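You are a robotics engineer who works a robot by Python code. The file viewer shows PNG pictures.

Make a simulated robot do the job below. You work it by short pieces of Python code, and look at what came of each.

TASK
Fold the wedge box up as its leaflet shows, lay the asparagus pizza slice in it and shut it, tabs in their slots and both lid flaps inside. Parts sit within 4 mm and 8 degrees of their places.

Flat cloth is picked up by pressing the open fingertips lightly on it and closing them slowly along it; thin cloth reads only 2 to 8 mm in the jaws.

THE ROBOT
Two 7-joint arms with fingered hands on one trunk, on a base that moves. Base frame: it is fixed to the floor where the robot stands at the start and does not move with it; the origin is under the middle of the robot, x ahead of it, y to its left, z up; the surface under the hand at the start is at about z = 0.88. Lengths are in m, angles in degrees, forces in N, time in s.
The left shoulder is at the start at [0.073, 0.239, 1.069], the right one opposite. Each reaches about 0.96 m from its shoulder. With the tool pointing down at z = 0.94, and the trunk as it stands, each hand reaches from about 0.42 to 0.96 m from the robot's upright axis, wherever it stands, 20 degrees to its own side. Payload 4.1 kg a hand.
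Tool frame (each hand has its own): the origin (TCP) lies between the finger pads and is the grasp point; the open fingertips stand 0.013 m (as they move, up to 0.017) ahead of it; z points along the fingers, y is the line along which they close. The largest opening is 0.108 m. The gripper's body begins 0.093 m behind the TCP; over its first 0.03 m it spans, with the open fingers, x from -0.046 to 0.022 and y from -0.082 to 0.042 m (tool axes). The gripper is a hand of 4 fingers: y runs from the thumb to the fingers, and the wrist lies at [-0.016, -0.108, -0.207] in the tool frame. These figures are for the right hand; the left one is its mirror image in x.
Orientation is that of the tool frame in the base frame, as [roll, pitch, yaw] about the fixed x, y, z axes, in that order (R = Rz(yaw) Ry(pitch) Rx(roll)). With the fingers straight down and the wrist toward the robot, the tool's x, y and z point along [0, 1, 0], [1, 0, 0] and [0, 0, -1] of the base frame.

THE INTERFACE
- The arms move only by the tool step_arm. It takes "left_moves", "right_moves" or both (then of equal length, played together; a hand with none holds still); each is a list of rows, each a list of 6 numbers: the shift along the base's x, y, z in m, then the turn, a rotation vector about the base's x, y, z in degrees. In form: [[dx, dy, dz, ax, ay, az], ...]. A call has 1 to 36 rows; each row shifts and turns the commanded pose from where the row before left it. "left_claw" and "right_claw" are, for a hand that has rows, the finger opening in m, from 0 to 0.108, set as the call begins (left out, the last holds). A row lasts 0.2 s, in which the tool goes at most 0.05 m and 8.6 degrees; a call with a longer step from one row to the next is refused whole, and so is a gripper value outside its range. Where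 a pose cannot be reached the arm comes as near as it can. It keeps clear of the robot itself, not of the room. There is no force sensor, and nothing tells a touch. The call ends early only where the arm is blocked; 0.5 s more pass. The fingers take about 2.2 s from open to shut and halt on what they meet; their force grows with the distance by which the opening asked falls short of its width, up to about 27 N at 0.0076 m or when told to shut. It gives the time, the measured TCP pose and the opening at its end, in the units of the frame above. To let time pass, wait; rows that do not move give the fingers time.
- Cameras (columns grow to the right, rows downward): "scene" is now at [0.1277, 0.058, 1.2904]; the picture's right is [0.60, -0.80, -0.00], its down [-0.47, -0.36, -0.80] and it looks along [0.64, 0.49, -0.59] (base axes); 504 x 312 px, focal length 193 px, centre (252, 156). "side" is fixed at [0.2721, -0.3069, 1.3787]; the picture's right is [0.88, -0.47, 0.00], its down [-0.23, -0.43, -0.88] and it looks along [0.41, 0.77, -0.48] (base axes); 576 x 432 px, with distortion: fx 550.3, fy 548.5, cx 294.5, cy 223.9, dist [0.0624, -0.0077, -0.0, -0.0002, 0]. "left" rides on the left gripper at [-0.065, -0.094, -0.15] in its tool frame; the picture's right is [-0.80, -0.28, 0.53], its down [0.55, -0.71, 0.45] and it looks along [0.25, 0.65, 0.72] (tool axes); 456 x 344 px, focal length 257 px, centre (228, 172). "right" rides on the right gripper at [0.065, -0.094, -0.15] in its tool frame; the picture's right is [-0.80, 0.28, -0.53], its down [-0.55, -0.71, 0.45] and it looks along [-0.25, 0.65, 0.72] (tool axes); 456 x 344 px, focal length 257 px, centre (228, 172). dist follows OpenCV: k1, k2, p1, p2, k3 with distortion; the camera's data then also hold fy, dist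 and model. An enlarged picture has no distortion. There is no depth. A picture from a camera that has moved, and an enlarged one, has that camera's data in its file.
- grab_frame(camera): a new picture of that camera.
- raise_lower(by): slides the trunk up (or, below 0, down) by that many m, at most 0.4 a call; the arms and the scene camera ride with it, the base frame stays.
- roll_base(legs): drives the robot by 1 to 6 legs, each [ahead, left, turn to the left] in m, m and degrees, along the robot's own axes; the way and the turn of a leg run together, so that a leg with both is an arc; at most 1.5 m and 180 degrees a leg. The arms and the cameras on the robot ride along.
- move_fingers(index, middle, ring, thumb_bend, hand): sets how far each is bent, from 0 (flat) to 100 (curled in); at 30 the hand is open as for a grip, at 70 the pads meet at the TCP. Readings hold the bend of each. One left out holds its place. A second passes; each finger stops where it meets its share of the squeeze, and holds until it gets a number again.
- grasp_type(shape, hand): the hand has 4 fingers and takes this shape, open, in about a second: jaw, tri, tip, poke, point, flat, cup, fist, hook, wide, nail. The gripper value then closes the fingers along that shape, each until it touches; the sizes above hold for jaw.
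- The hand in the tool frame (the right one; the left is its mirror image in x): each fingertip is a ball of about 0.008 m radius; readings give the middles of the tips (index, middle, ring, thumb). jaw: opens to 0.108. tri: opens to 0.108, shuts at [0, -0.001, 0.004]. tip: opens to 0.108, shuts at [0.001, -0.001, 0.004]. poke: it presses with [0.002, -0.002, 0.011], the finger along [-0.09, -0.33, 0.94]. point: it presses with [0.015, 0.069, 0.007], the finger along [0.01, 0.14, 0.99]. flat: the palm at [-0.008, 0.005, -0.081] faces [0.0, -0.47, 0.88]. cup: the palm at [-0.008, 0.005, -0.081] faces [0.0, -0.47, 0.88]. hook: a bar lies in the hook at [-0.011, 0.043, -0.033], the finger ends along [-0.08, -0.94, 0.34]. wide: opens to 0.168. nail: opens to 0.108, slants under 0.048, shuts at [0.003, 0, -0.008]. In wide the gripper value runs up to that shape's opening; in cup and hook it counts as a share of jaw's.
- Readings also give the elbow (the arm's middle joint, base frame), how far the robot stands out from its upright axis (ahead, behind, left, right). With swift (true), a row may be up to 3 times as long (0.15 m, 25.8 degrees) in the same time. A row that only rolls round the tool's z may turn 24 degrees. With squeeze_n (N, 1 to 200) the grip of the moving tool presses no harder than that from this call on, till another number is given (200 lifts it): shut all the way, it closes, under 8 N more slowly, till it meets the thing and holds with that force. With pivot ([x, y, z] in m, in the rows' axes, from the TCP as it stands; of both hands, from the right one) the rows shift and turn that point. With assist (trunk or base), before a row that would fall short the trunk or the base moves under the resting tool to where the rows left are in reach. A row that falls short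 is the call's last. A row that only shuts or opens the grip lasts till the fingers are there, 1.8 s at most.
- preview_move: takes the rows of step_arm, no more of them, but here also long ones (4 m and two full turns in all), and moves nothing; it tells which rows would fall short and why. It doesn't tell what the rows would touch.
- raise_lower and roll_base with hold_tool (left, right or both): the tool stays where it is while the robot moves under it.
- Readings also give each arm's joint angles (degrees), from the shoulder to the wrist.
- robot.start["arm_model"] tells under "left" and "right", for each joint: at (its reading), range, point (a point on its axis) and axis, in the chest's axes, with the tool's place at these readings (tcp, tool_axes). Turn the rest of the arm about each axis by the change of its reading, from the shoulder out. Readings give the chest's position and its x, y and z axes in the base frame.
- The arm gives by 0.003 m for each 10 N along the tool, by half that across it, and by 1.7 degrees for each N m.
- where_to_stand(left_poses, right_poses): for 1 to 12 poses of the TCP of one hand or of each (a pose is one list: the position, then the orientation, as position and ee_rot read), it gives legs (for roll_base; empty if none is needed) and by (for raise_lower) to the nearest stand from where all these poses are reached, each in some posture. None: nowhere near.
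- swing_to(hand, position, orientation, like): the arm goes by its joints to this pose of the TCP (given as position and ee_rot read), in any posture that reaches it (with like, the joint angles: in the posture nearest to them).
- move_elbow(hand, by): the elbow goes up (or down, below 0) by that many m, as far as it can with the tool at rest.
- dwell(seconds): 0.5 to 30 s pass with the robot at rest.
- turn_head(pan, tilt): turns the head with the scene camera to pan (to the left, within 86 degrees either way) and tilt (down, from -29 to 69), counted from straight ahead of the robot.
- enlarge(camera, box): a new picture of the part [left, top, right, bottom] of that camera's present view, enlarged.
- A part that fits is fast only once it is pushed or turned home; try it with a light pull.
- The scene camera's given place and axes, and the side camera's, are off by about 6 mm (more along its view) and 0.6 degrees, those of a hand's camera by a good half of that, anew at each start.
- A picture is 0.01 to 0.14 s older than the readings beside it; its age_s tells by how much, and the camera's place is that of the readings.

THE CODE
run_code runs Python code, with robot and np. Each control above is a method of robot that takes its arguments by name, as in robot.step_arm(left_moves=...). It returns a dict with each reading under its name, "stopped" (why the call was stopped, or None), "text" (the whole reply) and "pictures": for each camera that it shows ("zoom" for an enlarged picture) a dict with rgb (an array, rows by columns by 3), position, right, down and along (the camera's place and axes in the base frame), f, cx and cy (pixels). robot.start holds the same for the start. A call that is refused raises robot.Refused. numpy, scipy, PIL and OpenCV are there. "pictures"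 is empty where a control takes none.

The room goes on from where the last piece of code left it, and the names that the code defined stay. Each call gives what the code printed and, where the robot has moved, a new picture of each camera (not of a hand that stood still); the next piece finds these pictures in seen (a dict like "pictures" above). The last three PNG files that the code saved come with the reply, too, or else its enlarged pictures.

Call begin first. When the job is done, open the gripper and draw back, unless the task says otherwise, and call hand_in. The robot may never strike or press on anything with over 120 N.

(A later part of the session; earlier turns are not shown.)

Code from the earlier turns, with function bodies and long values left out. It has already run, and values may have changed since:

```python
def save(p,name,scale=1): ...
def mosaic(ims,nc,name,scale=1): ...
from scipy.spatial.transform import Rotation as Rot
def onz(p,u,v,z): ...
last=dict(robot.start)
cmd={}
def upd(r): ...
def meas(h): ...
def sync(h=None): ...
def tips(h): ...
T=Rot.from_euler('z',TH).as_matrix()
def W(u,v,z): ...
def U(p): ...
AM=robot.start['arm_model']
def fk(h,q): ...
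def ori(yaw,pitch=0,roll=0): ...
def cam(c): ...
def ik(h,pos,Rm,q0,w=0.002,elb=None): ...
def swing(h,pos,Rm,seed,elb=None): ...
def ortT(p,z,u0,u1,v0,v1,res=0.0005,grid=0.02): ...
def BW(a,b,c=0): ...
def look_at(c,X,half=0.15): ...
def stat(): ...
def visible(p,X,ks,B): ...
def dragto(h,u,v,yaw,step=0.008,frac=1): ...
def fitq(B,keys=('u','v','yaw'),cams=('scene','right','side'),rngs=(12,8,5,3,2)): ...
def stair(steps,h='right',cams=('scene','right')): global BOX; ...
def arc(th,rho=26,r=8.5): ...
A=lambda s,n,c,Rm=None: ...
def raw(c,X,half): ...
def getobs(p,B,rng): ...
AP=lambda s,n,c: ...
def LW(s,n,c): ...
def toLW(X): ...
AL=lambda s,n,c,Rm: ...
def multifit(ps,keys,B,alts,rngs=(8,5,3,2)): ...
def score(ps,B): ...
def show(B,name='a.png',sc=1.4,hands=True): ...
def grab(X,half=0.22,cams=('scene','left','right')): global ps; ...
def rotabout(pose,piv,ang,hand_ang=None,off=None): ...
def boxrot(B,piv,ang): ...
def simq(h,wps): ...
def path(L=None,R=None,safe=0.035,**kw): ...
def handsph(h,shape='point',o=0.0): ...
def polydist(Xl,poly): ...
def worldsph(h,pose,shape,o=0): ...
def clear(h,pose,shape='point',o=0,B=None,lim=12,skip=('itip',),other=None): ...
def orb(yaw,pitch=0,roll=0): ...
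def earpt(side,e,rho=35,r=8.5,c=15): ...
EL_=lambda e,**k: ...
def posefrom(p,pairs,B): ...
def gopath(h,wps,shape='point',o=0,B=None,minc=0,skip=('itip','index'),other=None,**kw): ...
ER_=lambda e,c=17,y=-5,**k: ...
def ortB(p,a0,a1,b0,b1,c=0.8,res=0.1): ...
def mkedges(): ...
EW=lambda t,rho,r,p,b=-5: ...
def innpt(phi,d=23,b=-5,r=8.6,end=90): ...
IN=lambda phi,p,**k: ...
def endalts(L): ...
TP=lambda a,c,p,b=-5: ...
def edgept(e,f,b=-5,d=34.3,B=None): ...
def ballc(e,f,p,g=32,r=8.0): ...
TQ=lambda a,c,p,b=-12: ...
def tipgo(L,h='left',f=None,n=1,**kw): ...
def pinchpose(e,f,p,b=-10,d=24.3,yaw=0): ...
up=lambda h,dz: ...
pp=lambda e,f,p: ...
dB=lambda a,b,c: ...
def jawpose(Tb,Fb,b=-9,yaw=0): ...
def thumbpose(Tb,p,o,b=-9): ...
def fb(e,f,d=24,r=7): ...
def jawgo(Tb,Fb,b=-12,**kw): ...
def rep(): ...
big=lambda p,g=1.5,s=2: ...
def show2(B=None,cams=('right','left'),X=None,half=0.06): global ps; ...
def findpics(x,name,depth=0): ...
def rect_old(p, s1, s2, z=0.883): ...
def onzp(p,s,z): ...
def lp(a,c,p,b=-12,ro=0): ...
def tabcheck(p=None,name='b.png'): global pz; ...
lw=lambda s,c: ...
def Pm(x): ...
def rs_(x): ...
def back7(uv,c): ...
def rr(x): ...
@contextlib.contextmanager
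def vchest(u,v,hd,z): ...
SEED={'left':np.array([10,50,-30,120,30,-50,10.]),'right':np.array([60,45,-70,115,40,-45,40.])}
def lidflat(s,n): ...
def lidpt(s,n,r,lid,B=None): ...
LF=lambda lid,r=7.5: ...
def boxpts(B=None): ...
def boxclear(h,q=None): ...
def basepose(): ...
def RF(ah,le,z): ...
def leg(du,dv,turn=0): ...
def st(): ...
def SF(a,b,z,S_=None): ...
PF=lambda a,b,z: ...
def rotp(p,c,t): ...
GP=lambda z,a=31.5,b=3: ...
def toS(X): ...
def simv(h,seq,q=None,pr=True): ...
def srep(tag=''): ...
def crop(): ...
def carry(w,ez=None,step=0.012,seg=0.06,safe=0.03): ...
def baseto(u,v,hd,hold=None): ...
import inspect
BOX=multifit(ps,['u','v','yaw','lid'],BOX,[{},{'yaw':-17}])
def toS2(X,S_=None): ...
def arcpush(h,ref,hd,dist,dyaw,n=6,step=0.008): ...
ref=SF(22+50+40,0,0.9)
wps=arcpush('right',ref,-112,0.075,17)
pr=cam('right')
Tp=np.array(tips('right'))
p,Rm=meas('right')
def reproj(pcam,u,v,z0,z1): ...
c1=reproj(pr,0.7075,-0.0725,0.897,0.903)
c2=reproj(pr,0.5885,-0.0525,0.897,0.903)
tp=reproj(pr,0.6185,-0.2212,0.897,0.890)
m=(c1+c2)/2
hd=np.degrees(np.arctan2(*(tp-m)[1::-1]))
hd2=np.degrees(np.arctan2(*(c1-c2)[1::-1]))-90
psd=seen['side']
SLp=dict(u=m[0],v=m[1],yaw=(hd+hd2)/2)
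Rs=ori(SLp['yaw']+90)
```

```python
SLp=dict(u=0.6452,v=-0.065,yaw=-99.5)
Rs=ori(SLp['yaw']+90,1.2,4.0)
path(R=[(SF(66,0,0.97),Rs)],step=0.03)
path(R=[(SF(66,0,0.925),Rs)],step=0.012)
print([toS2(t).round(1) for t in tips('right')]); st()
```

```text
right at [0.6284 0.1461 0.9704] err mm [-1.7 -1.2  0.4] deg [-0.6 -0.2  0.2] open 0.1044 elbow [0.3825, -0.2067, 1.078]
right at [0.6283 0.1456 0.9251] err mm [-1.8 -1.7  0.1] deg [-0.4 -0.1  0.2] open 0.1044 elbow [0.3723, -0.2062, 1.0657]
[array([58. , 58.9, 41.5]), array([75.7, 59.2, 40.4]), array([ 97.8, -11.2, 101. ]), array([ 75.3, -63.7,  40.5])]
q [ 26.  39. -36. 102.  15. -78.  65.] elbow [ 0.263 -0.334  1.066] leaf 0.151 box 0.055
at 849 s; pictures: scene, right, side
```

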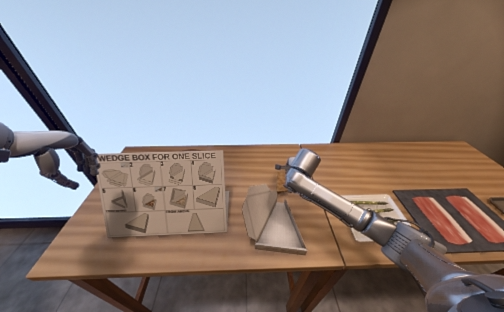

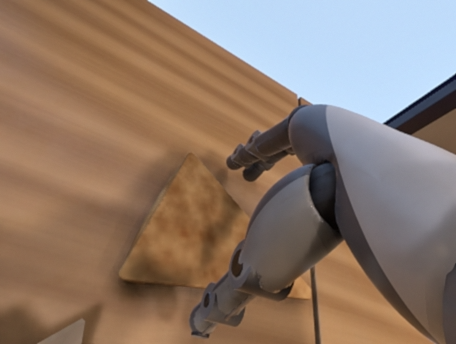

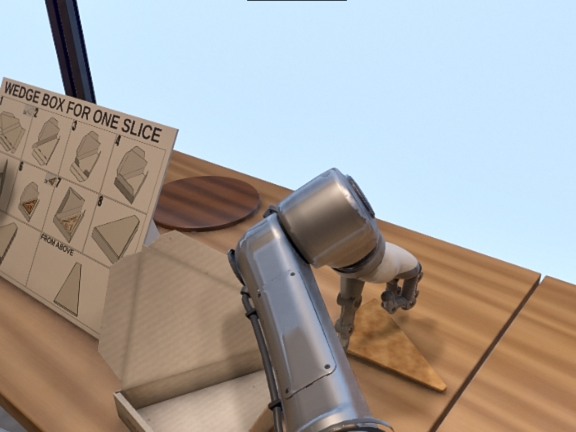

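```python
path(R=[(SF(67,2.5,0.915),Rs),(SF(67,2.5,0.8985),Rs)],step=0.006)
print([toS2(t).round(1) for t in tips('right')])
r=upd(robot.step_arm(right_moves=[[0,0,0,0,0,0]],right_claw=0.0,squeeze_n=10))
upd(robot.dwell(seconds=0.8))
print(last['right_opening'],[toS2(t).round(1) for t in tips('right')])
p0=cam('right')
path(R=[up('right',0.008)],step=0.004)
print(last['right_opening'],[toS2(t).round(1) for t in tips('right')])
p1=cam('right'); z1=look_at('side',SF(80,0,0.9),0.12)
mosaic([p0['rgb'],p1['rgb'],z1['rgb']],3,'a.png')
```

```text
right at [0.6323 0.1457 0.8985] err mm [-0.5 -1.2  0. ] deg [-0.5 -0.1  0.3] open 0.1044 elbow [0.3649, -0.2025, 1.0569]
[array([58.7, 62.8, 14.9]), array([76.4, 63.1, 13.8]), array([98.5, -7.2, 74.5]), array([ 76.3, -59.8,  13.9])]
0.0887 [array([58.4, 52.4, 14.5]), array([76.1, 47.2, 13.8]), array([99.1, -8.1, 81.4]), array([ 74.1, -49.9,  12.5])]
right at [0.6322 0.1463 0.9051] err mm [-0.6 -0.6 -1.4] deg [-0.5 -0.2  0.3] open 0.0866 elbow [0.3646, -0.2056, 1.0572]
0.0866 [array([57.9, 52.8, 21. ]), array([75.6, 47.6, 20.3]), array([99.1, -3.7, 93.6]), array([ 73.8, -49.8,  19.9])]
at 853 s; pictures: scene, right, side, a.png
```

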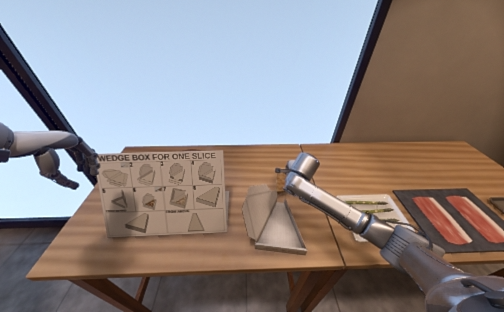

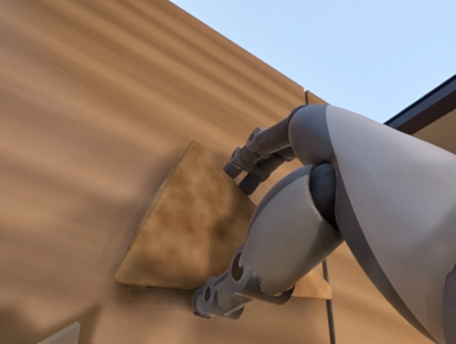

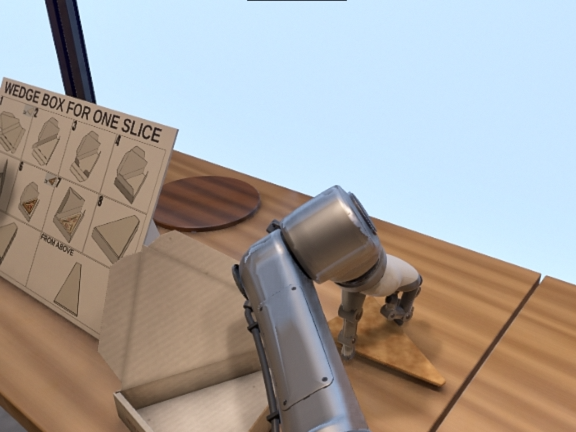

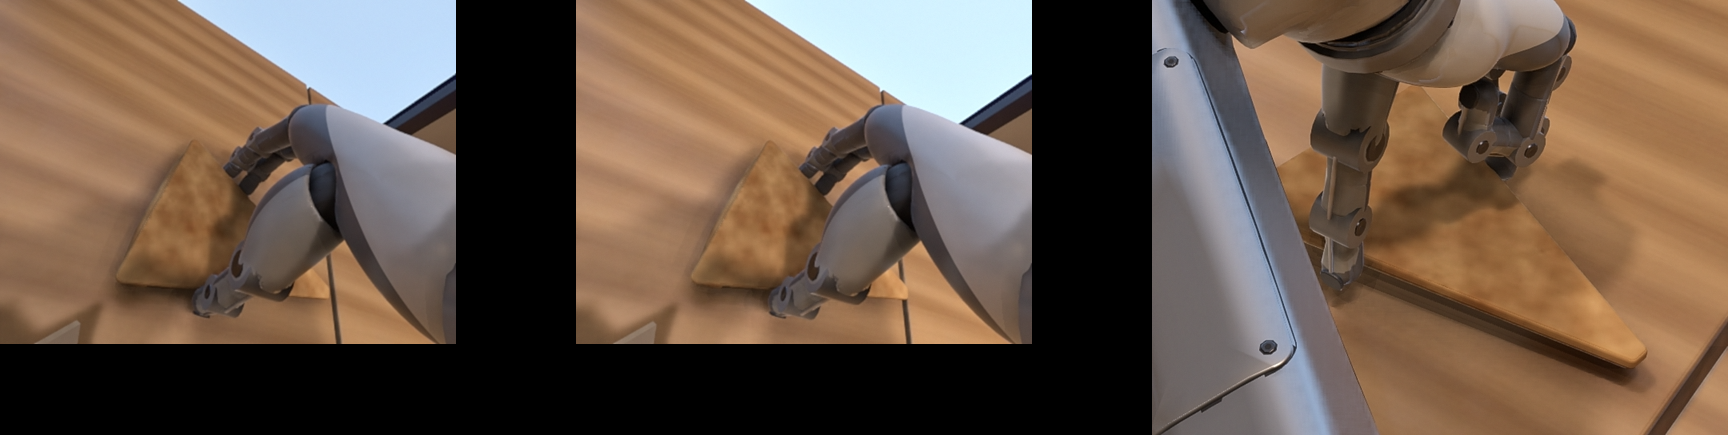

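```python
G0=(cmd['right'][0].copy(),cmd['right'][1].copy()); S0=dict(SLp)
def slpose(u,v,yaw,dz=0):
    """hand pose with slice rear-mid at u,v"""
    Rz=Rot.from_euler('z',yaw-S0['yaw'],degrees=True).as_matrix()
    return (W(u,v,0)+Rz@(G0[0]-W(S0['u'],S0['v'],0))+[0,0,dz],Rz@G0[1])
def compose(u,v,yaw,dz=0):
    t=np.radians(yaw); return slpose(u-0.046*np.cos(t),v-0.046*np.sin(t),yaw,dz)
wps=[compose(0.655,-0.14,-90,0.006),compose(0.655,-0.18,-50,0.008),compose(0.63,-0.20,-10,0.008),compose(0.58,-0.205,0,0.008)]
simv('right',[(None,w,None) for w in wps])
path(R=wps,step=0.015,astep=5)
print(last['right_opening']); st()
```

```text
[-0.08  0.06  9.9   1.33] [ 0.66 -0.14  0.91] [ 27.  43. -35.  97.  23. -66.  54.] err 0.0 leaf 0.198 box 0.079 elb [ 0.26 -0.36  1.08] 
[-0.08  0.06  9.9   1.33] [ 0.66 -0.18  0.91] [ 31.  55. -37.  90.  68. -49.  -2.] err 0.0 leaf 0.227 box 0.102 elb [ 0.28 -0.41  1.15] 
[-0.08  0.06  9.9   1.33] [ 0.63 -0.2   0.91] [ 38.  53. -33.  75.  97. -71. -58.] err 0.0 leaf 0.305 box 0.142 elb [ 0.31 -0.39  1.17] 
[-0.08  0.06  9.9   1.33] [ 0.58 -0.2   0.91] [ 34.  57. -33.  83. 101. -74. -63.] err 0.0 leaf 0.301 box 0.117 elb [ 0.28 -0.41  1.17] 
right at [0.6106 0.0367 0.9145] err mm [-1.6 -1.   0. ] deg [ 0.4 -0.1  0.4] open 0.0849 elbow [0.4276, -0.2763, 1.1893]
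0.0849
q [ 35.  60. -38.  84. 105. -70. -64.] elbow [ 0.287 -0.42   1.189] leaf 0.303 box 0.117
at 858 s; pictures: scene, right, side
```

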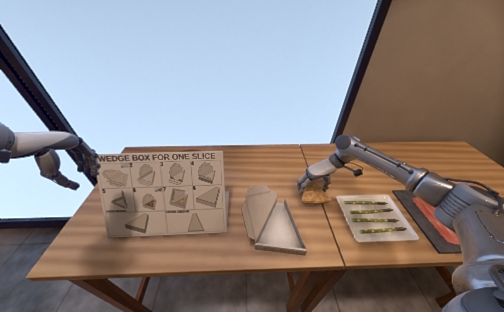

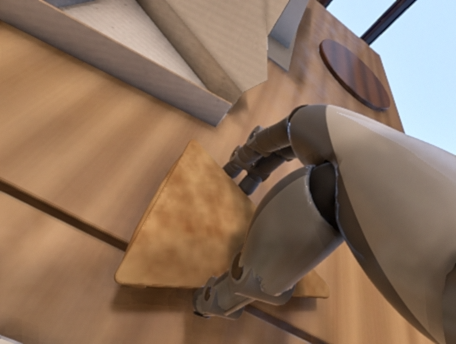

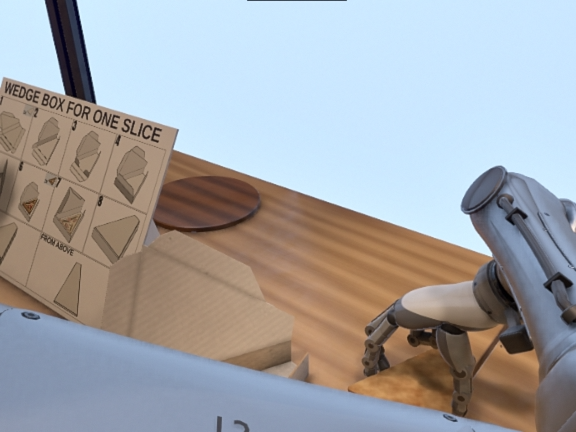

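```python
wps=[compose(0.36,-0.205,0,0.008)]
simv('right',[(None,w,None) for w in wps+[compose(0.309,-0.205,0,0.0)]])
path(R=wps,step=0.02,astep=5)
print(last['right_opening']); st()
pr=cam('right')
mosaic([ortT(pr,0.881,0.24,0.46,-0.30,-0.08,res=0.0003),ortT(pr,0.881+0.022+0.0145,0.24,0.46,-0.30,-0.08,res=0.0003)],2,'a.png')
```

```text
[-0.08  0.06  9.9   1.33] [ 0.36 -0.2   0.91] [  7.  81. -35. 127.  98. -47. -49.] err 0.0 leaf 0.3 box 0.083 elb [ 0.15 -0.52  1.25] 
[-0.08  0.06  9.9   1.33] [ 0.31 -0.2   0.91] [ -0.  85. -35. 134.  92. -41. -47.] err 0.0 leaf 0.319 box 0.072 elb [ 0.12 -0.53  1.27] 
right at [ 0.4096 -0.0491  0.914 ] err mm [ 0.2 -1.5 -0.5] deg [0.4 0.2 0.4] open 0.0882 elbow [0.3359, -0.426, 1.2581]
0.0882
q [  6.  82. -34. 128.  99. -47. -50.] elbow [ 0.145 -0.523  1.258] leaf 0.319 box 0.087
at 861 s; pictures: scene, right, side, a.png
```

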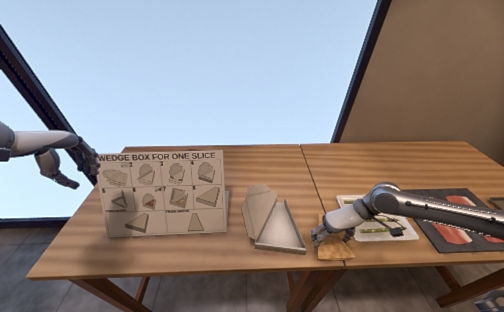

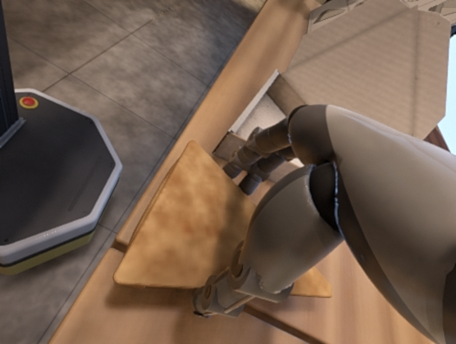

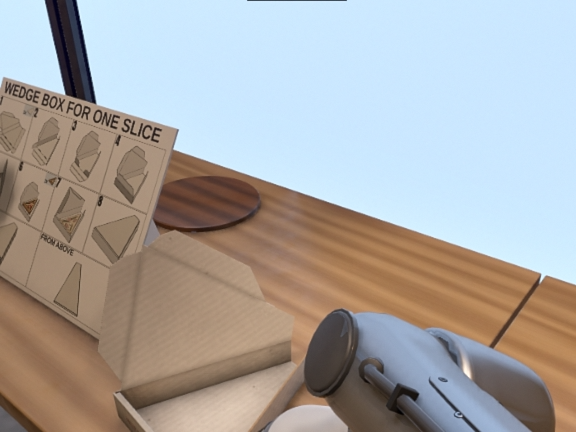

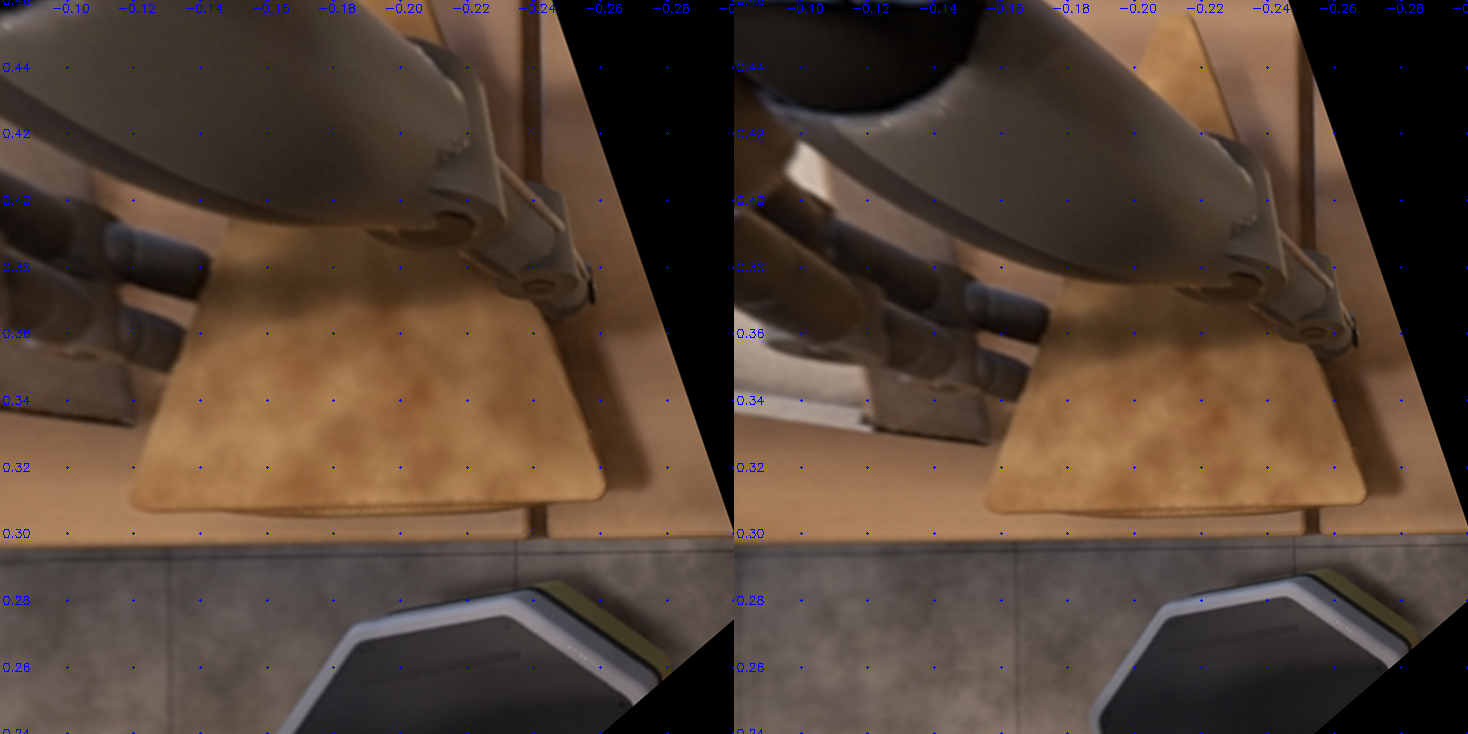

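```python
path(R=[compose(0.324,-0.207,0,0.004),compose(0.324,-0.207,0,-0.009)],step=0.007)
print(last['right_opening'],[U(t).round(4) for t in tips('right')]); st()
pr=cam('right'); z1=look_at('scene',W(0.33,-0.2,0.89),0.15)
mosaic([ortT(pr,0.881,0.24,0.46,-0.30,-0.08,res=0.0004),ortT(pr,0.899,0.24,0.46,-0.30,-0.08,res=0.0004),z1['rgb']],3,'a.png')
```

```text
right at [ 0.3766 -0.065   0.8968] err mm [-0.4 -1.6 -0.7] deg [0.4 0.2 0.4] open 0.0882 elbow [0.3232, -0.4375, 1.2616]
0.0882 [array([ 0.3111, -0.1556,  0.8946]), array([ 0.3302, -0.1621,  0.8936]), array([ 0.3542, -0.2117,  0.966 ]), array([ 0.3278, -0.2564,  0.8913])]
q [  1.  83. -35. 131.  94. -42. -50.] elbow [ 0.128 -0.529  1.262] leaf 0.327 box 0.07
at 863 s; pictures: scene, right, side, a.png
```

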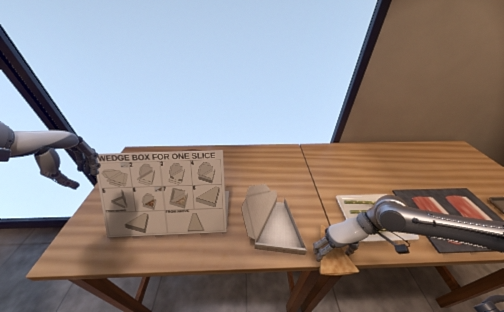

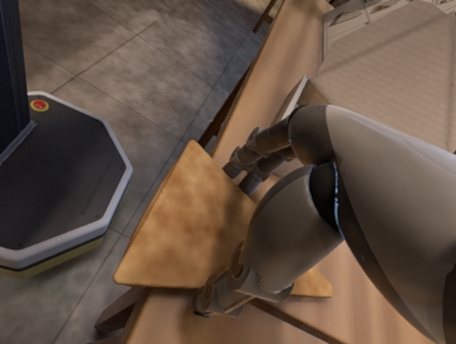

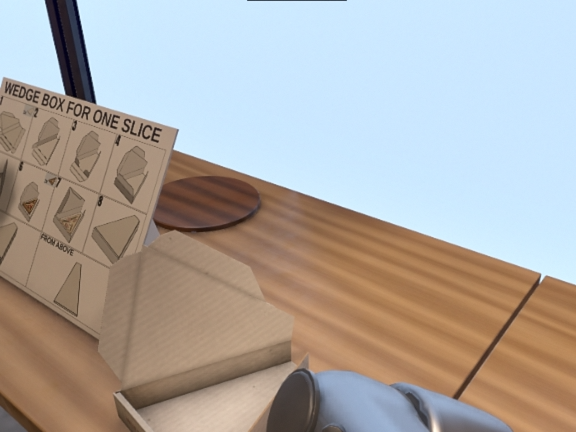

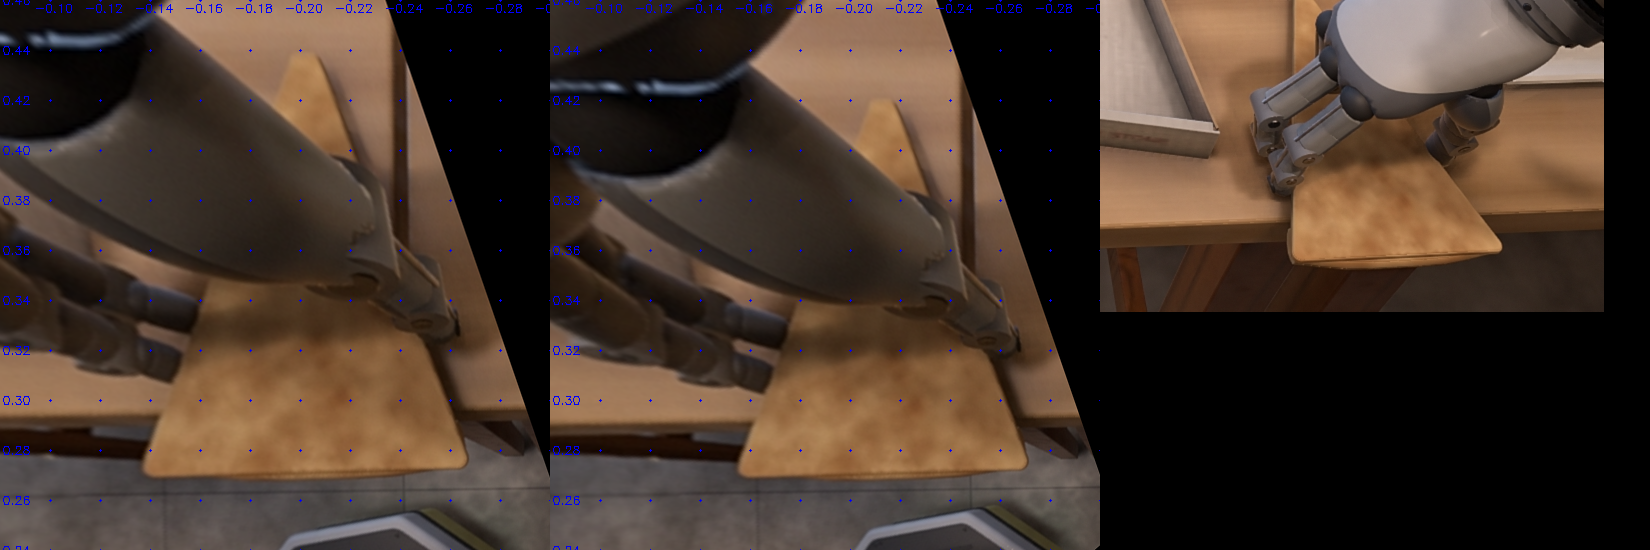

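```python
upd(robot.step_arm(right_moves=[[0,0,0,0,0,0]],right_claw=0.104))
upd(robot.dwell(seconds=0.5))
pr=cam('right')
path(R=[up('right',0.03)],step=0.008)
path(R=[up('right',0.05)],step=0.02)
pr2=cam('right'); z1=look_at('scene',W(0.33,-0.2,0.89),0.15); z2=look_at('right',W(0.29,-0.2,0.89),0.09)
mosaic([ortT(pr,0.890,0.24,0.46,-0.30,-0.08,res=0.0004),z2['rgb'],z1['rgb']],3,'a.png')
```

```text
right at [ 0.3786 -0.0656  0.9265] err mm [ 1.6 -2.2 -1. ] deg [0.4 0.2 0.4] open 0.1033 elbow [0.3248, -0.4398, 1.2912]
right at [ 0.3772 -0.0637  0.9774] err mm [ 0.2 -0.3 -0.1] deg [ 0.2 -0.2  0.4] open 0.1033 elbow [0.3289, -0.4396, 1.3372]
at 867 s; pictures: scene, right, side, a.png
```

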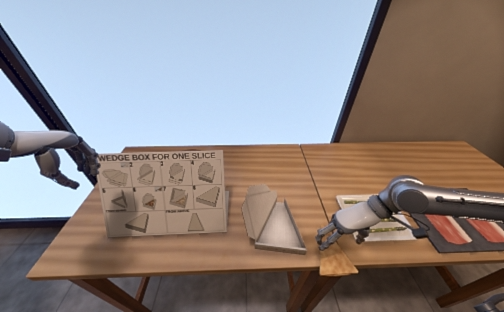

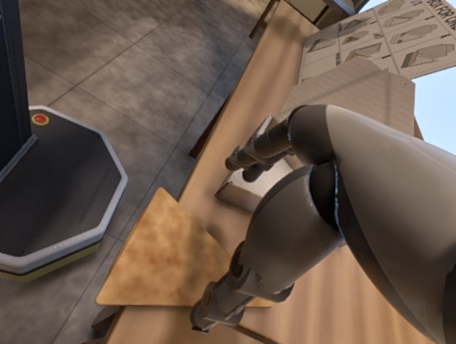

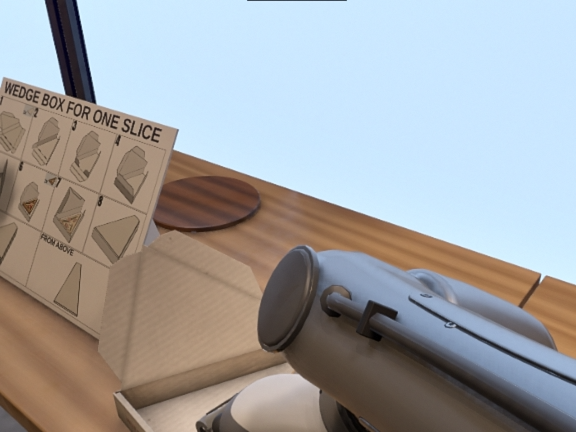

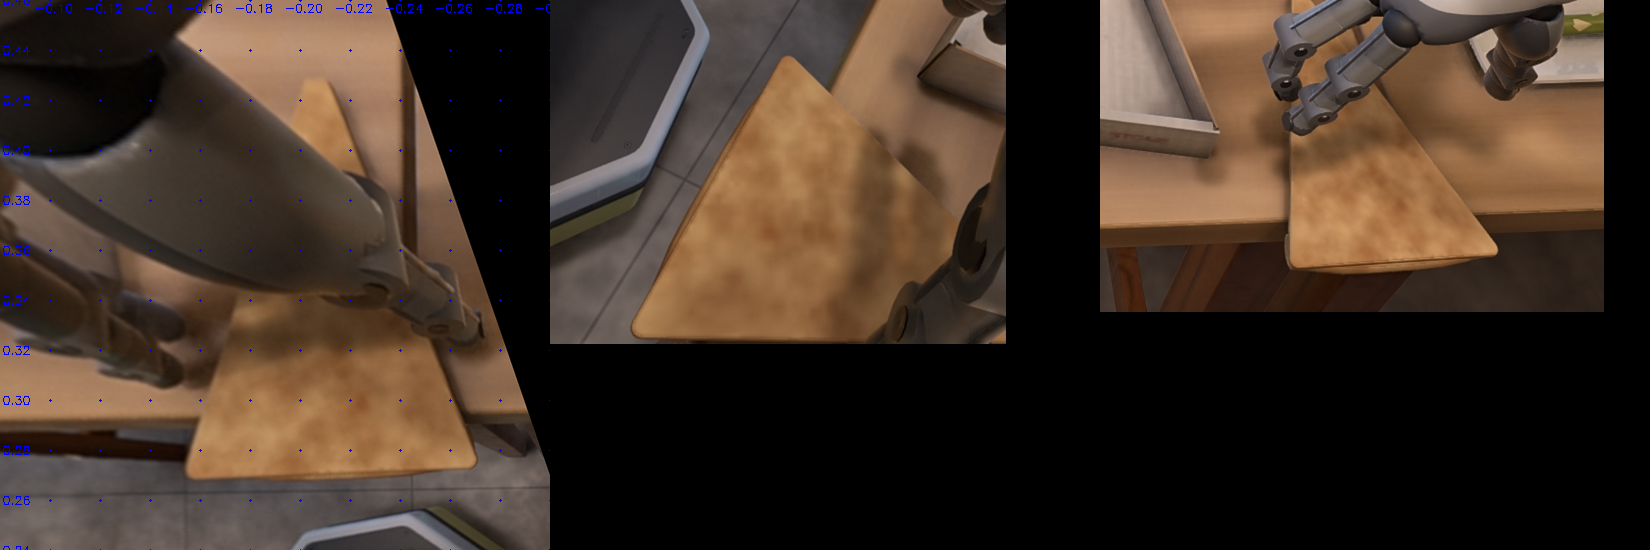

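```python
am=robot.start['arm_model']['right']
print([ (j['range']) for j in (am['joints'] if isinstance(am,dict) and 'joints' in am else am) ] if True else '')
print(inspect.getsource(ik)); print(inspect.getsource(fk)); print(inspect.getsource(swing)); print(SEED)
```

```text
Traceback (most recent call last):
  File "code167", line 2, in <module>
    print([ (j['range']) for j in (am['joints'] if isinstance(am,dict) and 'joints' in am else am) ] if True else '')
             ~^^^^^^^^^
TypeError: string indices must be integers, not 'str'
at 867 s; pictures: none, as the robot has not moved
```

```python
import time
lo,hi=np.array(AM['right']['range']).T
def rz(Rm,a): return Rm@Rot.from_euler('z',a,degrees=True).as_matrix()
def flipposes(sg,zf=1.0,uf=0.36):
    R0=ori(2,90); P=[(W(0.22,-0.212,0.882),R0),(W(0.279,-0.212,0.882),R0),(W(0.279,-0.212,0.94),R0),(W(0.30,-0.20,zf),R0)]
    for a in range(20,181,20): P.append((W(uf,-0.18,zf),rz(R0,sg*a)))
    Rend=rz(ori(BOX['yaw'],90-14),180) if False else T@Rot.from_euler('ZY',[BOX['yaw'],13],degrees=True).as_matrix()@T.T@rz(ori(0,90),180)
    P.append((BW(-5,-30,80),Rend)); P.append((BW(-12,0,40),Rend))
    return P
def evalb(b,sg,q0):
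    P=flipposes(sg); qs=[]; es=[]; els=[]
    with vchest(*b):
        q=q0
        for p,Rm in P:
            q,e=ik('right',p,Rm,q); qs.append(q); es.append(e); els.append(U(fk('right',q)[2][3]))
            if e>1: return None
    qs=np.array(qs); return min((qs-lo).min(),(hi-qs).min()),np.abs(np.diff(qs[3:-2],axis=0)).max(),np.abs(qs[:,5]).min(),qs,np.array(els)
t0=time.time(); res=[]
seeds=[np.array(s,float) for s in ([10,30,-30,80,60,-60,40],[10,30,-30,80,-60,60,120],[10,30,-30,80,120,-60,-100],[10,30,-30,80,-120,-60,100],[10,30,-30,80,0,60,0],[10,30,-30,80,90,60,-120])]
for b in [(-0.38,0.0,10,1.325),(-0.38,0.0,10,1.15),(-0.32,0.06,10,1.2),(-0.38,0.15,0,1.15),(-0.38,-0.1,10,1.15)]:
    for sg in(1,-1):
        for s in seeds:
            r=evalb(b,sg,s)
            if r: res.append((b,sg,r)); print(b,sg,'margin %.0f jump %.0f j6min %.0f'%r[:3],r[3][1].round(0),r[3][8].round(0),r[3][-1].round(0))
print(time.time()-t0)
```

```text
(-0.38, 0.0, 10, 1.325) -1 margin 29 jump 17 j6min 0 [  1.  10. -14.  68.  27.  62. -19.] [  9.  43. -29.  97. -10.  -0. -46.] [ 47.  32. -75.  97.  13. -84. -81.]
(-0.38, 0.0, 10, 1.325) -1 margin 2 jump 60 j6min 32 [  9. -11.  28.  57. -23.  67.   8.] [  7.  21.   3.  87. -88.  32.  11.] [  52.   34.  -63.   90. -158.   81.   84.]
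(-0.38, 0.0, 10, 1.325) -1 margin 11 jump 34 j6min 21 [   4.   -5.   35.   68.  152.  -62. -156.] [   5.   21.   -2.  109.   57.  -33. -130.] [  23.    5.  -32.   90.  -17.  -83. -123.]
(-0.38, 0.0, 10, 1.325) -1 margin 2 jump 22 j6min 8 [  11.   29.  -38.   52. -123.  -80.  164.] [  22.   60.  -39.   91. -135.   -8.   99.] [  54.   34.  -66.   90. -157.   80.   86.]
(-0.38, 0.0, 10, 1.325) -1 margin 26 jump 17 j6min 2 [  1.   6.  -9.  66.  20.  62. -15.] [  9.  42. -29.  95. -19.   2. -38.] [ 50.  34. -79.  98.  16. -82. -77.]
(-0.38, 0.0, 10, 1.15) -1 margin 18 jump 16 j6min 2 [ -5.   3.  -3. 105.  20.  29. -21.] [ 19.  61. -31. 117.   4. -17. -39.] [ 66.  43. -76. 115.  34. -95. -76.]
(-0.38, 0.0, 10, 1.15) -1 margin 2 jump 22 j6min 19 [  3. -18.  24.  94. -37.  40.  24.] [  16.   46.   -3.  104. -108.   31.   62.] [  53.   33.  -39.  103. -156.  103.   67.]
(-0.38, 0.0, 10, 1.15) -1 margin 17 jump 19 j6min 8 [   5.   42.  -32.   90. -110.  -62.  143.] [  24.   68.  -25.  105. -119.   11.   93.] [  63.   40.  -54.  102. -145.   97.   79.]
(-0.38, 0.0, 10, 1.15) -1 margin 17 jump 19 j6min 1 [ -4.  -2.   2. 102.   6.  29. -10.] [ 21.  65. -35. 114. -10. -14. -23.] [ 72.  45. -84. 116.  38. -90. -71.]
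(-0.32, 0.06, 10, 1.2) -1 margin 10 jump 18 j6min 2 [-14.   9.  -4. 103.  21.  39. -15.] [  1.  62. -21. 118.  -7.  -7. -34.] [ 52.  48. -73. 126.  23. -98. -76.]
(-0.32, 0.06, 10, 1.2) -1 margin 2 jump 15 j6min 33 [ -2. -17.  32.  92. -38.  51.  31.] [  2.  31.  15. 108. -99.  43.  39.] [  37.   36.  -33.  118. -162.  105.   65.]
(-0.32, 0.06, 10, 1.2) -1 margin 12 jump 20 j6min 4 [  -3.   47.  -33.   88. -114.  -71.  152.] [  10.   78.  -25.  110. -118.   -4.   94.] [  48.   45.  -48.  116. -152.  100.   79.]
(-0.32, 0.06, 10, 1.2) -1 margin 10 jump 20 j6min 4 [-14.   6.  -0. 101.  12.  39.  -8.] [  1.  63. -22. 116. -17.  -5. -24.] [ 55.  49. -77. 127.  25. -97. -73.]
(-0.38, 0.15, 0, 1.15) -1 margin 24 jump 31 j6min 1 [ 1. 18. -5. 95. 25. 33. -9.] [ 28.  68. -40.  99.  -7.   8. -22.] [  99.   51. -120.  118.   39.  -59.  -59.]
(-0.38, 0.15, 0, 1.15) -1 margin 10 jump 13 j6min 30 [ 12.  -8.  32.  82. -44.  47.  40.] [ 22.  35.   7.  88. -89.  49.  30.] [  46.   36.  -30.  105. -154.   96.   51.]
(-0.38, 0.15, 0, 1.15) -1 margin 19 jump 24 j6min 10 [   4.    2.   29.   98.  137.  -36. -124.] [  21.   56.  -15.  111.   76.  -25. -110.] [  48.   40.  -53.  115.   25.  -94. -104.]
(-0.38, 0.15, 0, 1.15) -1 margin 6 jump 25 j6min 3 [  12.   49.  -35.   79. -114.  -60.  164.] [  56.   81.  -65.   95. -151.  -13.  142.] [ 115.   38. -131.   99. -118.   41.  112.]
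(-0.38, 0.15, 0, 1.15) -1 margin 2 jump 40 j6min 4 [ 2. 13. -1. 93. 13. 33.  0.] [ 27.  66. -37.  96. -20.  11. -10.] [ 114.   41. -142.  117.   35.  -45.  -41.]
(-0.38, 0.15, 0, 1.15) -1 margin 25 jump 19 j6min 5 [ 10.  50. -40. 102.  78.  60. -42.] [ 28.  69. -36. 111.  63.  -5. -89.] [ 57.  46. -65. 116.  30. -88. -94.]
(-0.38, -0.1, 10, 1.15) 1 margin 2 jump 32 j6min 9 [ -3.  -6.  -9. 103.  17.  29. -30.] [ 23. -21.   3. 114. 109.  60. -52.] [ 36. -21.   2. 102. 143.  97.  16.]
(-0.38, -0.1, 10, 1.15) 1 margin 2 jump 61 j6min 14 [ -1. -19.   5.  96. -18.  34.  -2.] [ 23. -21.   3. 114. 109.  60. -52.] [ 36. -21.   2. 102. 143.  97.  16.]
(-0.38, -0.1, 10, 1.15) 1 margin 2 jump 40 j6min 11 [ -3. -11.  -4. 100.   3.  30. -18.] [ 23. -21.   3. 114. 109.  60. -52.] [ 36. -21.   2. 102. 143.  97.  16.]
(-0.38, -0.1, 10, 1.15) 1 margin 2 jump 15 j6min 57 [ 10.  33. -43. 111.  81.  62. -72.] [ 26.  -2. -11. 114. 117.  81. -43.] [ 36. -21.   2. 102. 143.  97.  16.]
(-0.38, -0.1, 10, 1.15) -1 margin 9 jump 14 j6min 2 [ -3.  -6.  -9. 103.  17.  29. -30.] [ 25.  45. -33. 118.   6. -33. -52.] [  67.   27.  -72.  103.   33. -100.  -78.]
(-0.38, -0.1, 10, 1.15) -1 margin 2 jump 19 j6min 4 [ -1. -19.   5.  96. -18.  34.  -2.] [ 35.  59. -51. 114. -18. -27. -15.] [ 82.  32. -90. 105.  44. -89. -65.]
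(-0.38, -0.1, 10, 1.15) -1 margin 20 jump 29 j6min 17 [  10.   31.  -36.   89. -112.  -61.  133.] [ 54.  69. -75. 110. -40. -29.  23.] [ 104.   29. -116.  106.   56.  -68.  -49.]
(-0.38, -0.1, 10, 1.15) -1 margin 7 jump 15 j6min 1 [ -3. -11.  -4. 100.   3.  30. -18.] [ 29.  52. -40. 116.  -4. -29. -36.] [ 72.  29. -78. 104.  37. -96. -73.]
118.11580228805542
at 867 s; pictures: none, as the robot has not moved
```

```python
path(R=[(W(0.42,-0.25,1.06),ori(70,0))],step=0.03)
baseto(-0.38,0.02,9.9)
stat()
for s in ([4,-5,35,68,152,-62,-156],[1,10,-14,68,27,62,-19]):
  for zc in (1.325,1.25):
    r=evalb((*basepose(),zc),-1,np.array(s,float))
    if r: print(zc,r[:3]); print(np.c_[r[3],r[4]*100].round(0))
```

```text
right at [ 0.4854 -0.0686  1.0599] err mm [ 1.3 -0.9 -0.1] deg [ 0.3 -0.1  0.1] open 0.1033 elbow [0.3242, -0.434, 1.413]
None [-0.382  0.017 10.2  ] tool moved [-259. -159.   -0.] 0.1033 left leaf 0.452 arms 0.348
q [  3. 105. -19. 131. 113. -35. -36.] elbow [-0.169 -0.565  1.414] leaf 0.541 box 0.316
leaf L/R 0.452 0.541 arms 0.348
1.325 (np.float64(30.308350950963217), np.float64(16.93865362505747), np.float64(2.0840542151595836))
[[ -7.  10. -14.  76.  25.  62. -19. -28. -27.  95.]
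 [  1.  11. -14.  68.  28.  62. -18. -22. -26.  95.]
 [ -3.  11. -10.  83.  27.  51. -21. -25. -27.  95.]
 [ -2.   9.  -7.  92.  27.  40. -23. -24. -25.  95.]
 [  6.  15. -10.  83.  20.  38. -30. -18. -28.  96.]
 [  6.  21. -13.  85.  12.  32. -35. -18. -32.  97.]
 [  5.  28. -16.  88.   4.  24. -40. -17. -36.  99.]
 [  6.  35. -21.  92.  -4.  14. -43. -16. -40. 101.]
 [  8.  44. -28.  96. -10.   2. -45. -14. -44. 105.]
 [ 14.  54. -40. 101. -12. -12. -49. -11. -48. 110.]
 [ 24.  61. -54. 106.  -7. -28. -58.  -7. -49. 115.]
 [ 33.  63. -65. 109.  -2. -45. -72.  -4. -48. 118.]
 [ 40.  61. -73. 110.   1. -62. -84.  -1. -46. 119.]
 [ 47.  41. -73. 106.  17. -85. -82.   5. -34. 114.]
 [ 47.  35. -76.  99.  14. -82. -80.   5. -31. 112.]]
1.25 (np.float64(24.83798116316771), np.float64(16.315282804259127), np.float64(4.346125581882685))
[[-12.   9. -11.  94.  24.  48. -21. -31. -27.  87.]
 [ -4.  10.  -9.  86.  27.  48. -21. -25. -27.  87.]
 [ -5.   9.  -6.  98.  26.  37. -23. -26. -26.  87.]
 [ -2.   5.  -2. 105.  26.  26. -25. -25. -24.  87.]
 [  6.  14.  -6.  96.  20.  25. -31. -18. -28.  88.]
 [  5.  23. -10.  97.  13.  20. -35. -18. -33.  90.]
 [  6.  32. -15.  99.   6.  13. -38. -17. -38.  92.]
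 [  7.  41. -20. 102.   0.   4. -41. -15. -43.  96.]
 [ 11.  52. -29. 106.  -3.  -6. -43. -13. -47. 102.]
 [ 19.  63. -41. 110.  -3. -19. -49.  -9. -50. 108.]
 [ 30.  68. -55. 115.   3. -34. -60.  -6. -51. 113.]
 [ 39.  69. -64. 118.   8. -50. -74.  -3. -49. 115.]
 [ 47.  66. -72. 119.   9. -66. -87.   0. -47. 116.]
 [ 55.  45. -73. 114.  25. -90. -81.   7. -35. 112.]
 [ 54.  40. -76. 108.  22. -89. -79.   7. -32. 109.]]
at 871 s; pictures: scene, right, left, side
```

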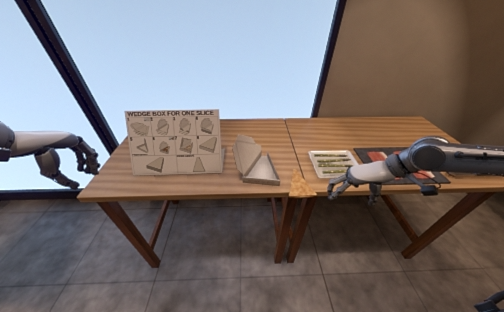

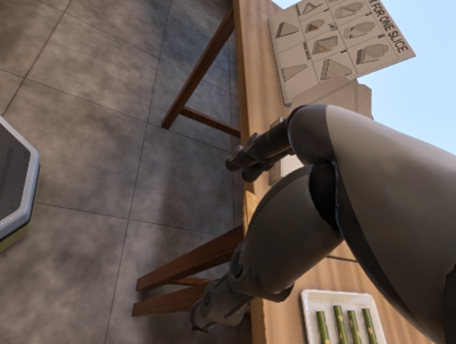

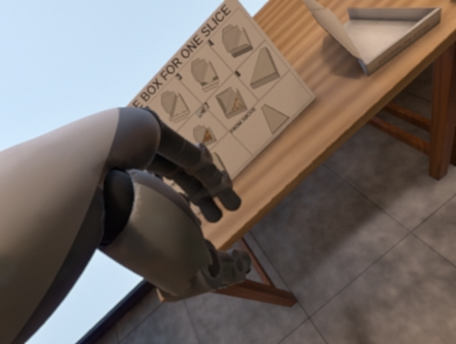

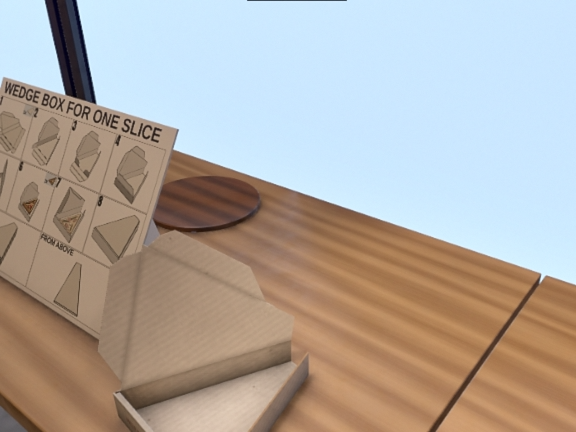

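```python
R0=ori(2,90)
swing('right',W(0.30,-0.22,1.08),rz(R0,-160),[33,63,-65,109,-2,-45,-72])
def rollwps(a0,a1,p0,p1,n=9): return [(p0+(p1-p0)*t,rz(R0,a0+(a1-a0)*t)) for t in np.arange(1,n+1)/n]
path(R=[(W(0.34,-0.19,1.05),rz(R0,-180))],step=0.02,astep=6,rclaw=0.05); st()
for a in(-135,-90,-45,0):
    path(R=[(W(0.32,-0.19,1.05),rz(R0,a))],step=0.02,astep=6); st()
```

```text
plan [ 31.  78. -62. 128.   2. -49. -69.] 0.0 leaf 0.412 arms 0.347
None [29.7, 77.7, -60.7, 128.0, 1.5, -49.5, -69.3] [ 0.3005 -0.22    1.0798]
right at [ 0.3874 -0.0425  1.0494] err mm [ 0.3  0.9 -0.6] deg [-0.6  0.1 -0. ] open 0.0544 elbow [0.1735, -0.452, 1.2254]
q [ 41.  67. -71. 121.   5. -66. -86.] elbow [-0.015 -0.484  1.225] leaf 0.363 box 0.124
right at [ 0.3685 -0.0519  1.0502] err mm [-0.1 -0.8  0.2] deg [ 0.1 -0.2  0.1] open 0.0493 elbow [0.1036, -0.5199, 1.1769]
q [ 18.  67. -47. 118.  -6. -30. -56.] elbow [-0.106 -0.519  1.177] leaf 0.373 box 0.143
right at [ 0.3687 -0.0519  1.0504] err mm [ 0.1 -0.8  0.4] deg [ 0.3 -0.2  0.4] open 0.0493 elbow [0.0054, -0.4927, 1.0489]
q [  1.  45. -21. 108.  -4.   2. -44.] elbow [-0.186 -0.456  1.049] leaf 0.381 box 0.155
right at [ 0.3689 -0.0516  1.0506] err mm [ 0.3 -0.5  0.6] deg [ 0.1 -0.   0.2] open 0.0493 elbow [-0.063, -0.4094, 0.9777]
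q [ -1.  25. -11. 101.  11.  22. -36.] elbow [-0.217 -0.353  0.978] leaf 0.393 box 0.165
right at [ 0.3667 -0.0515  1.0487] err mm [-1.9 -0.4 -1.3] deg [ 0.  -0.1 -0.3] open 0.0493 elbow [-0.1172, -0.3066, 0.9443]
q [  0.   6.  -4.  99.  27.  31. -26.] elbow [-0.227 -0.237  0.944] leaf 0.356 box 0.144
at 883 s; pictures: scene, right, side
```

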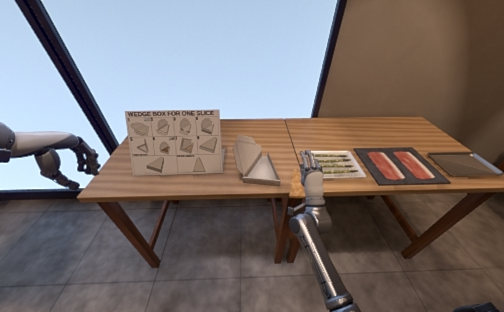

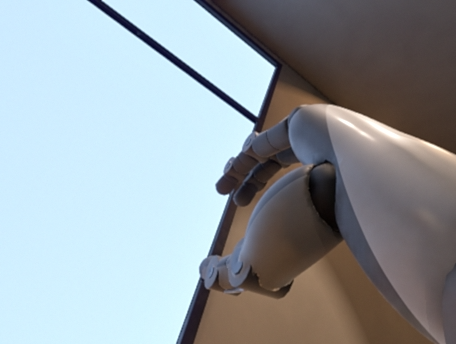

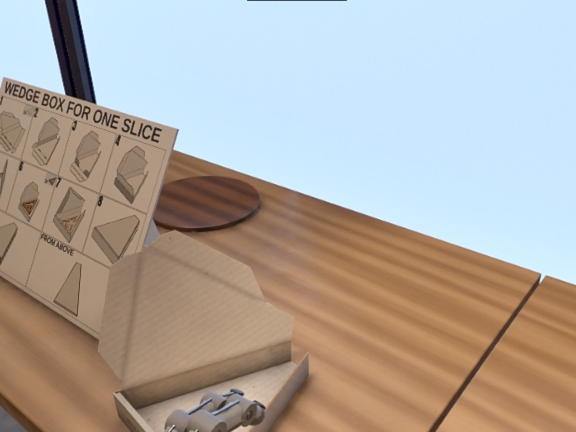

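```python
path(R=[(W(0.20,-0.212,1.02),R0),(W(0.19,-0.212,0.885),R0)],step=0.03,rclaw=0.06); st()
print([U(t).round(4) for t in tips('right')])
pA=look_at('right',W(0.28,-0.212,0.885),0.09); pS=look_at('scene',W(0.28,-0.212,0.885),0.12); pL=look_at('left',W(0.28,-0.212,0.885),0.12)
mosaic([big(pA,1.5,1.6),big(pS,1.0,1.5),big(pL,1.0,1.5)],2,'a.png')
```

```text
right at [ 0.2566 -0.1211  0.8854] err mm [-0.7  0.7  0.4] deg [ 0.  -0.1 -0.3] open 0.0597 elbow [-0.1692, -0.3853, 0.9536]
q [-11.  13. -18.  82.  29.  63. -22.] elbow [-0.305 -0.29   0.954] leaf 0.458 box 0.223
[array([ 0.1936, -0.2005,  0.9223]), array([ 0.1941, -0.2197,  0.9233]), array([ 0.1311, -0.2402,  0.8772]), array([ 0.1934, -0.2144,  0.8471])]
at 886 s; pictures: scene, right, side, a.png
```

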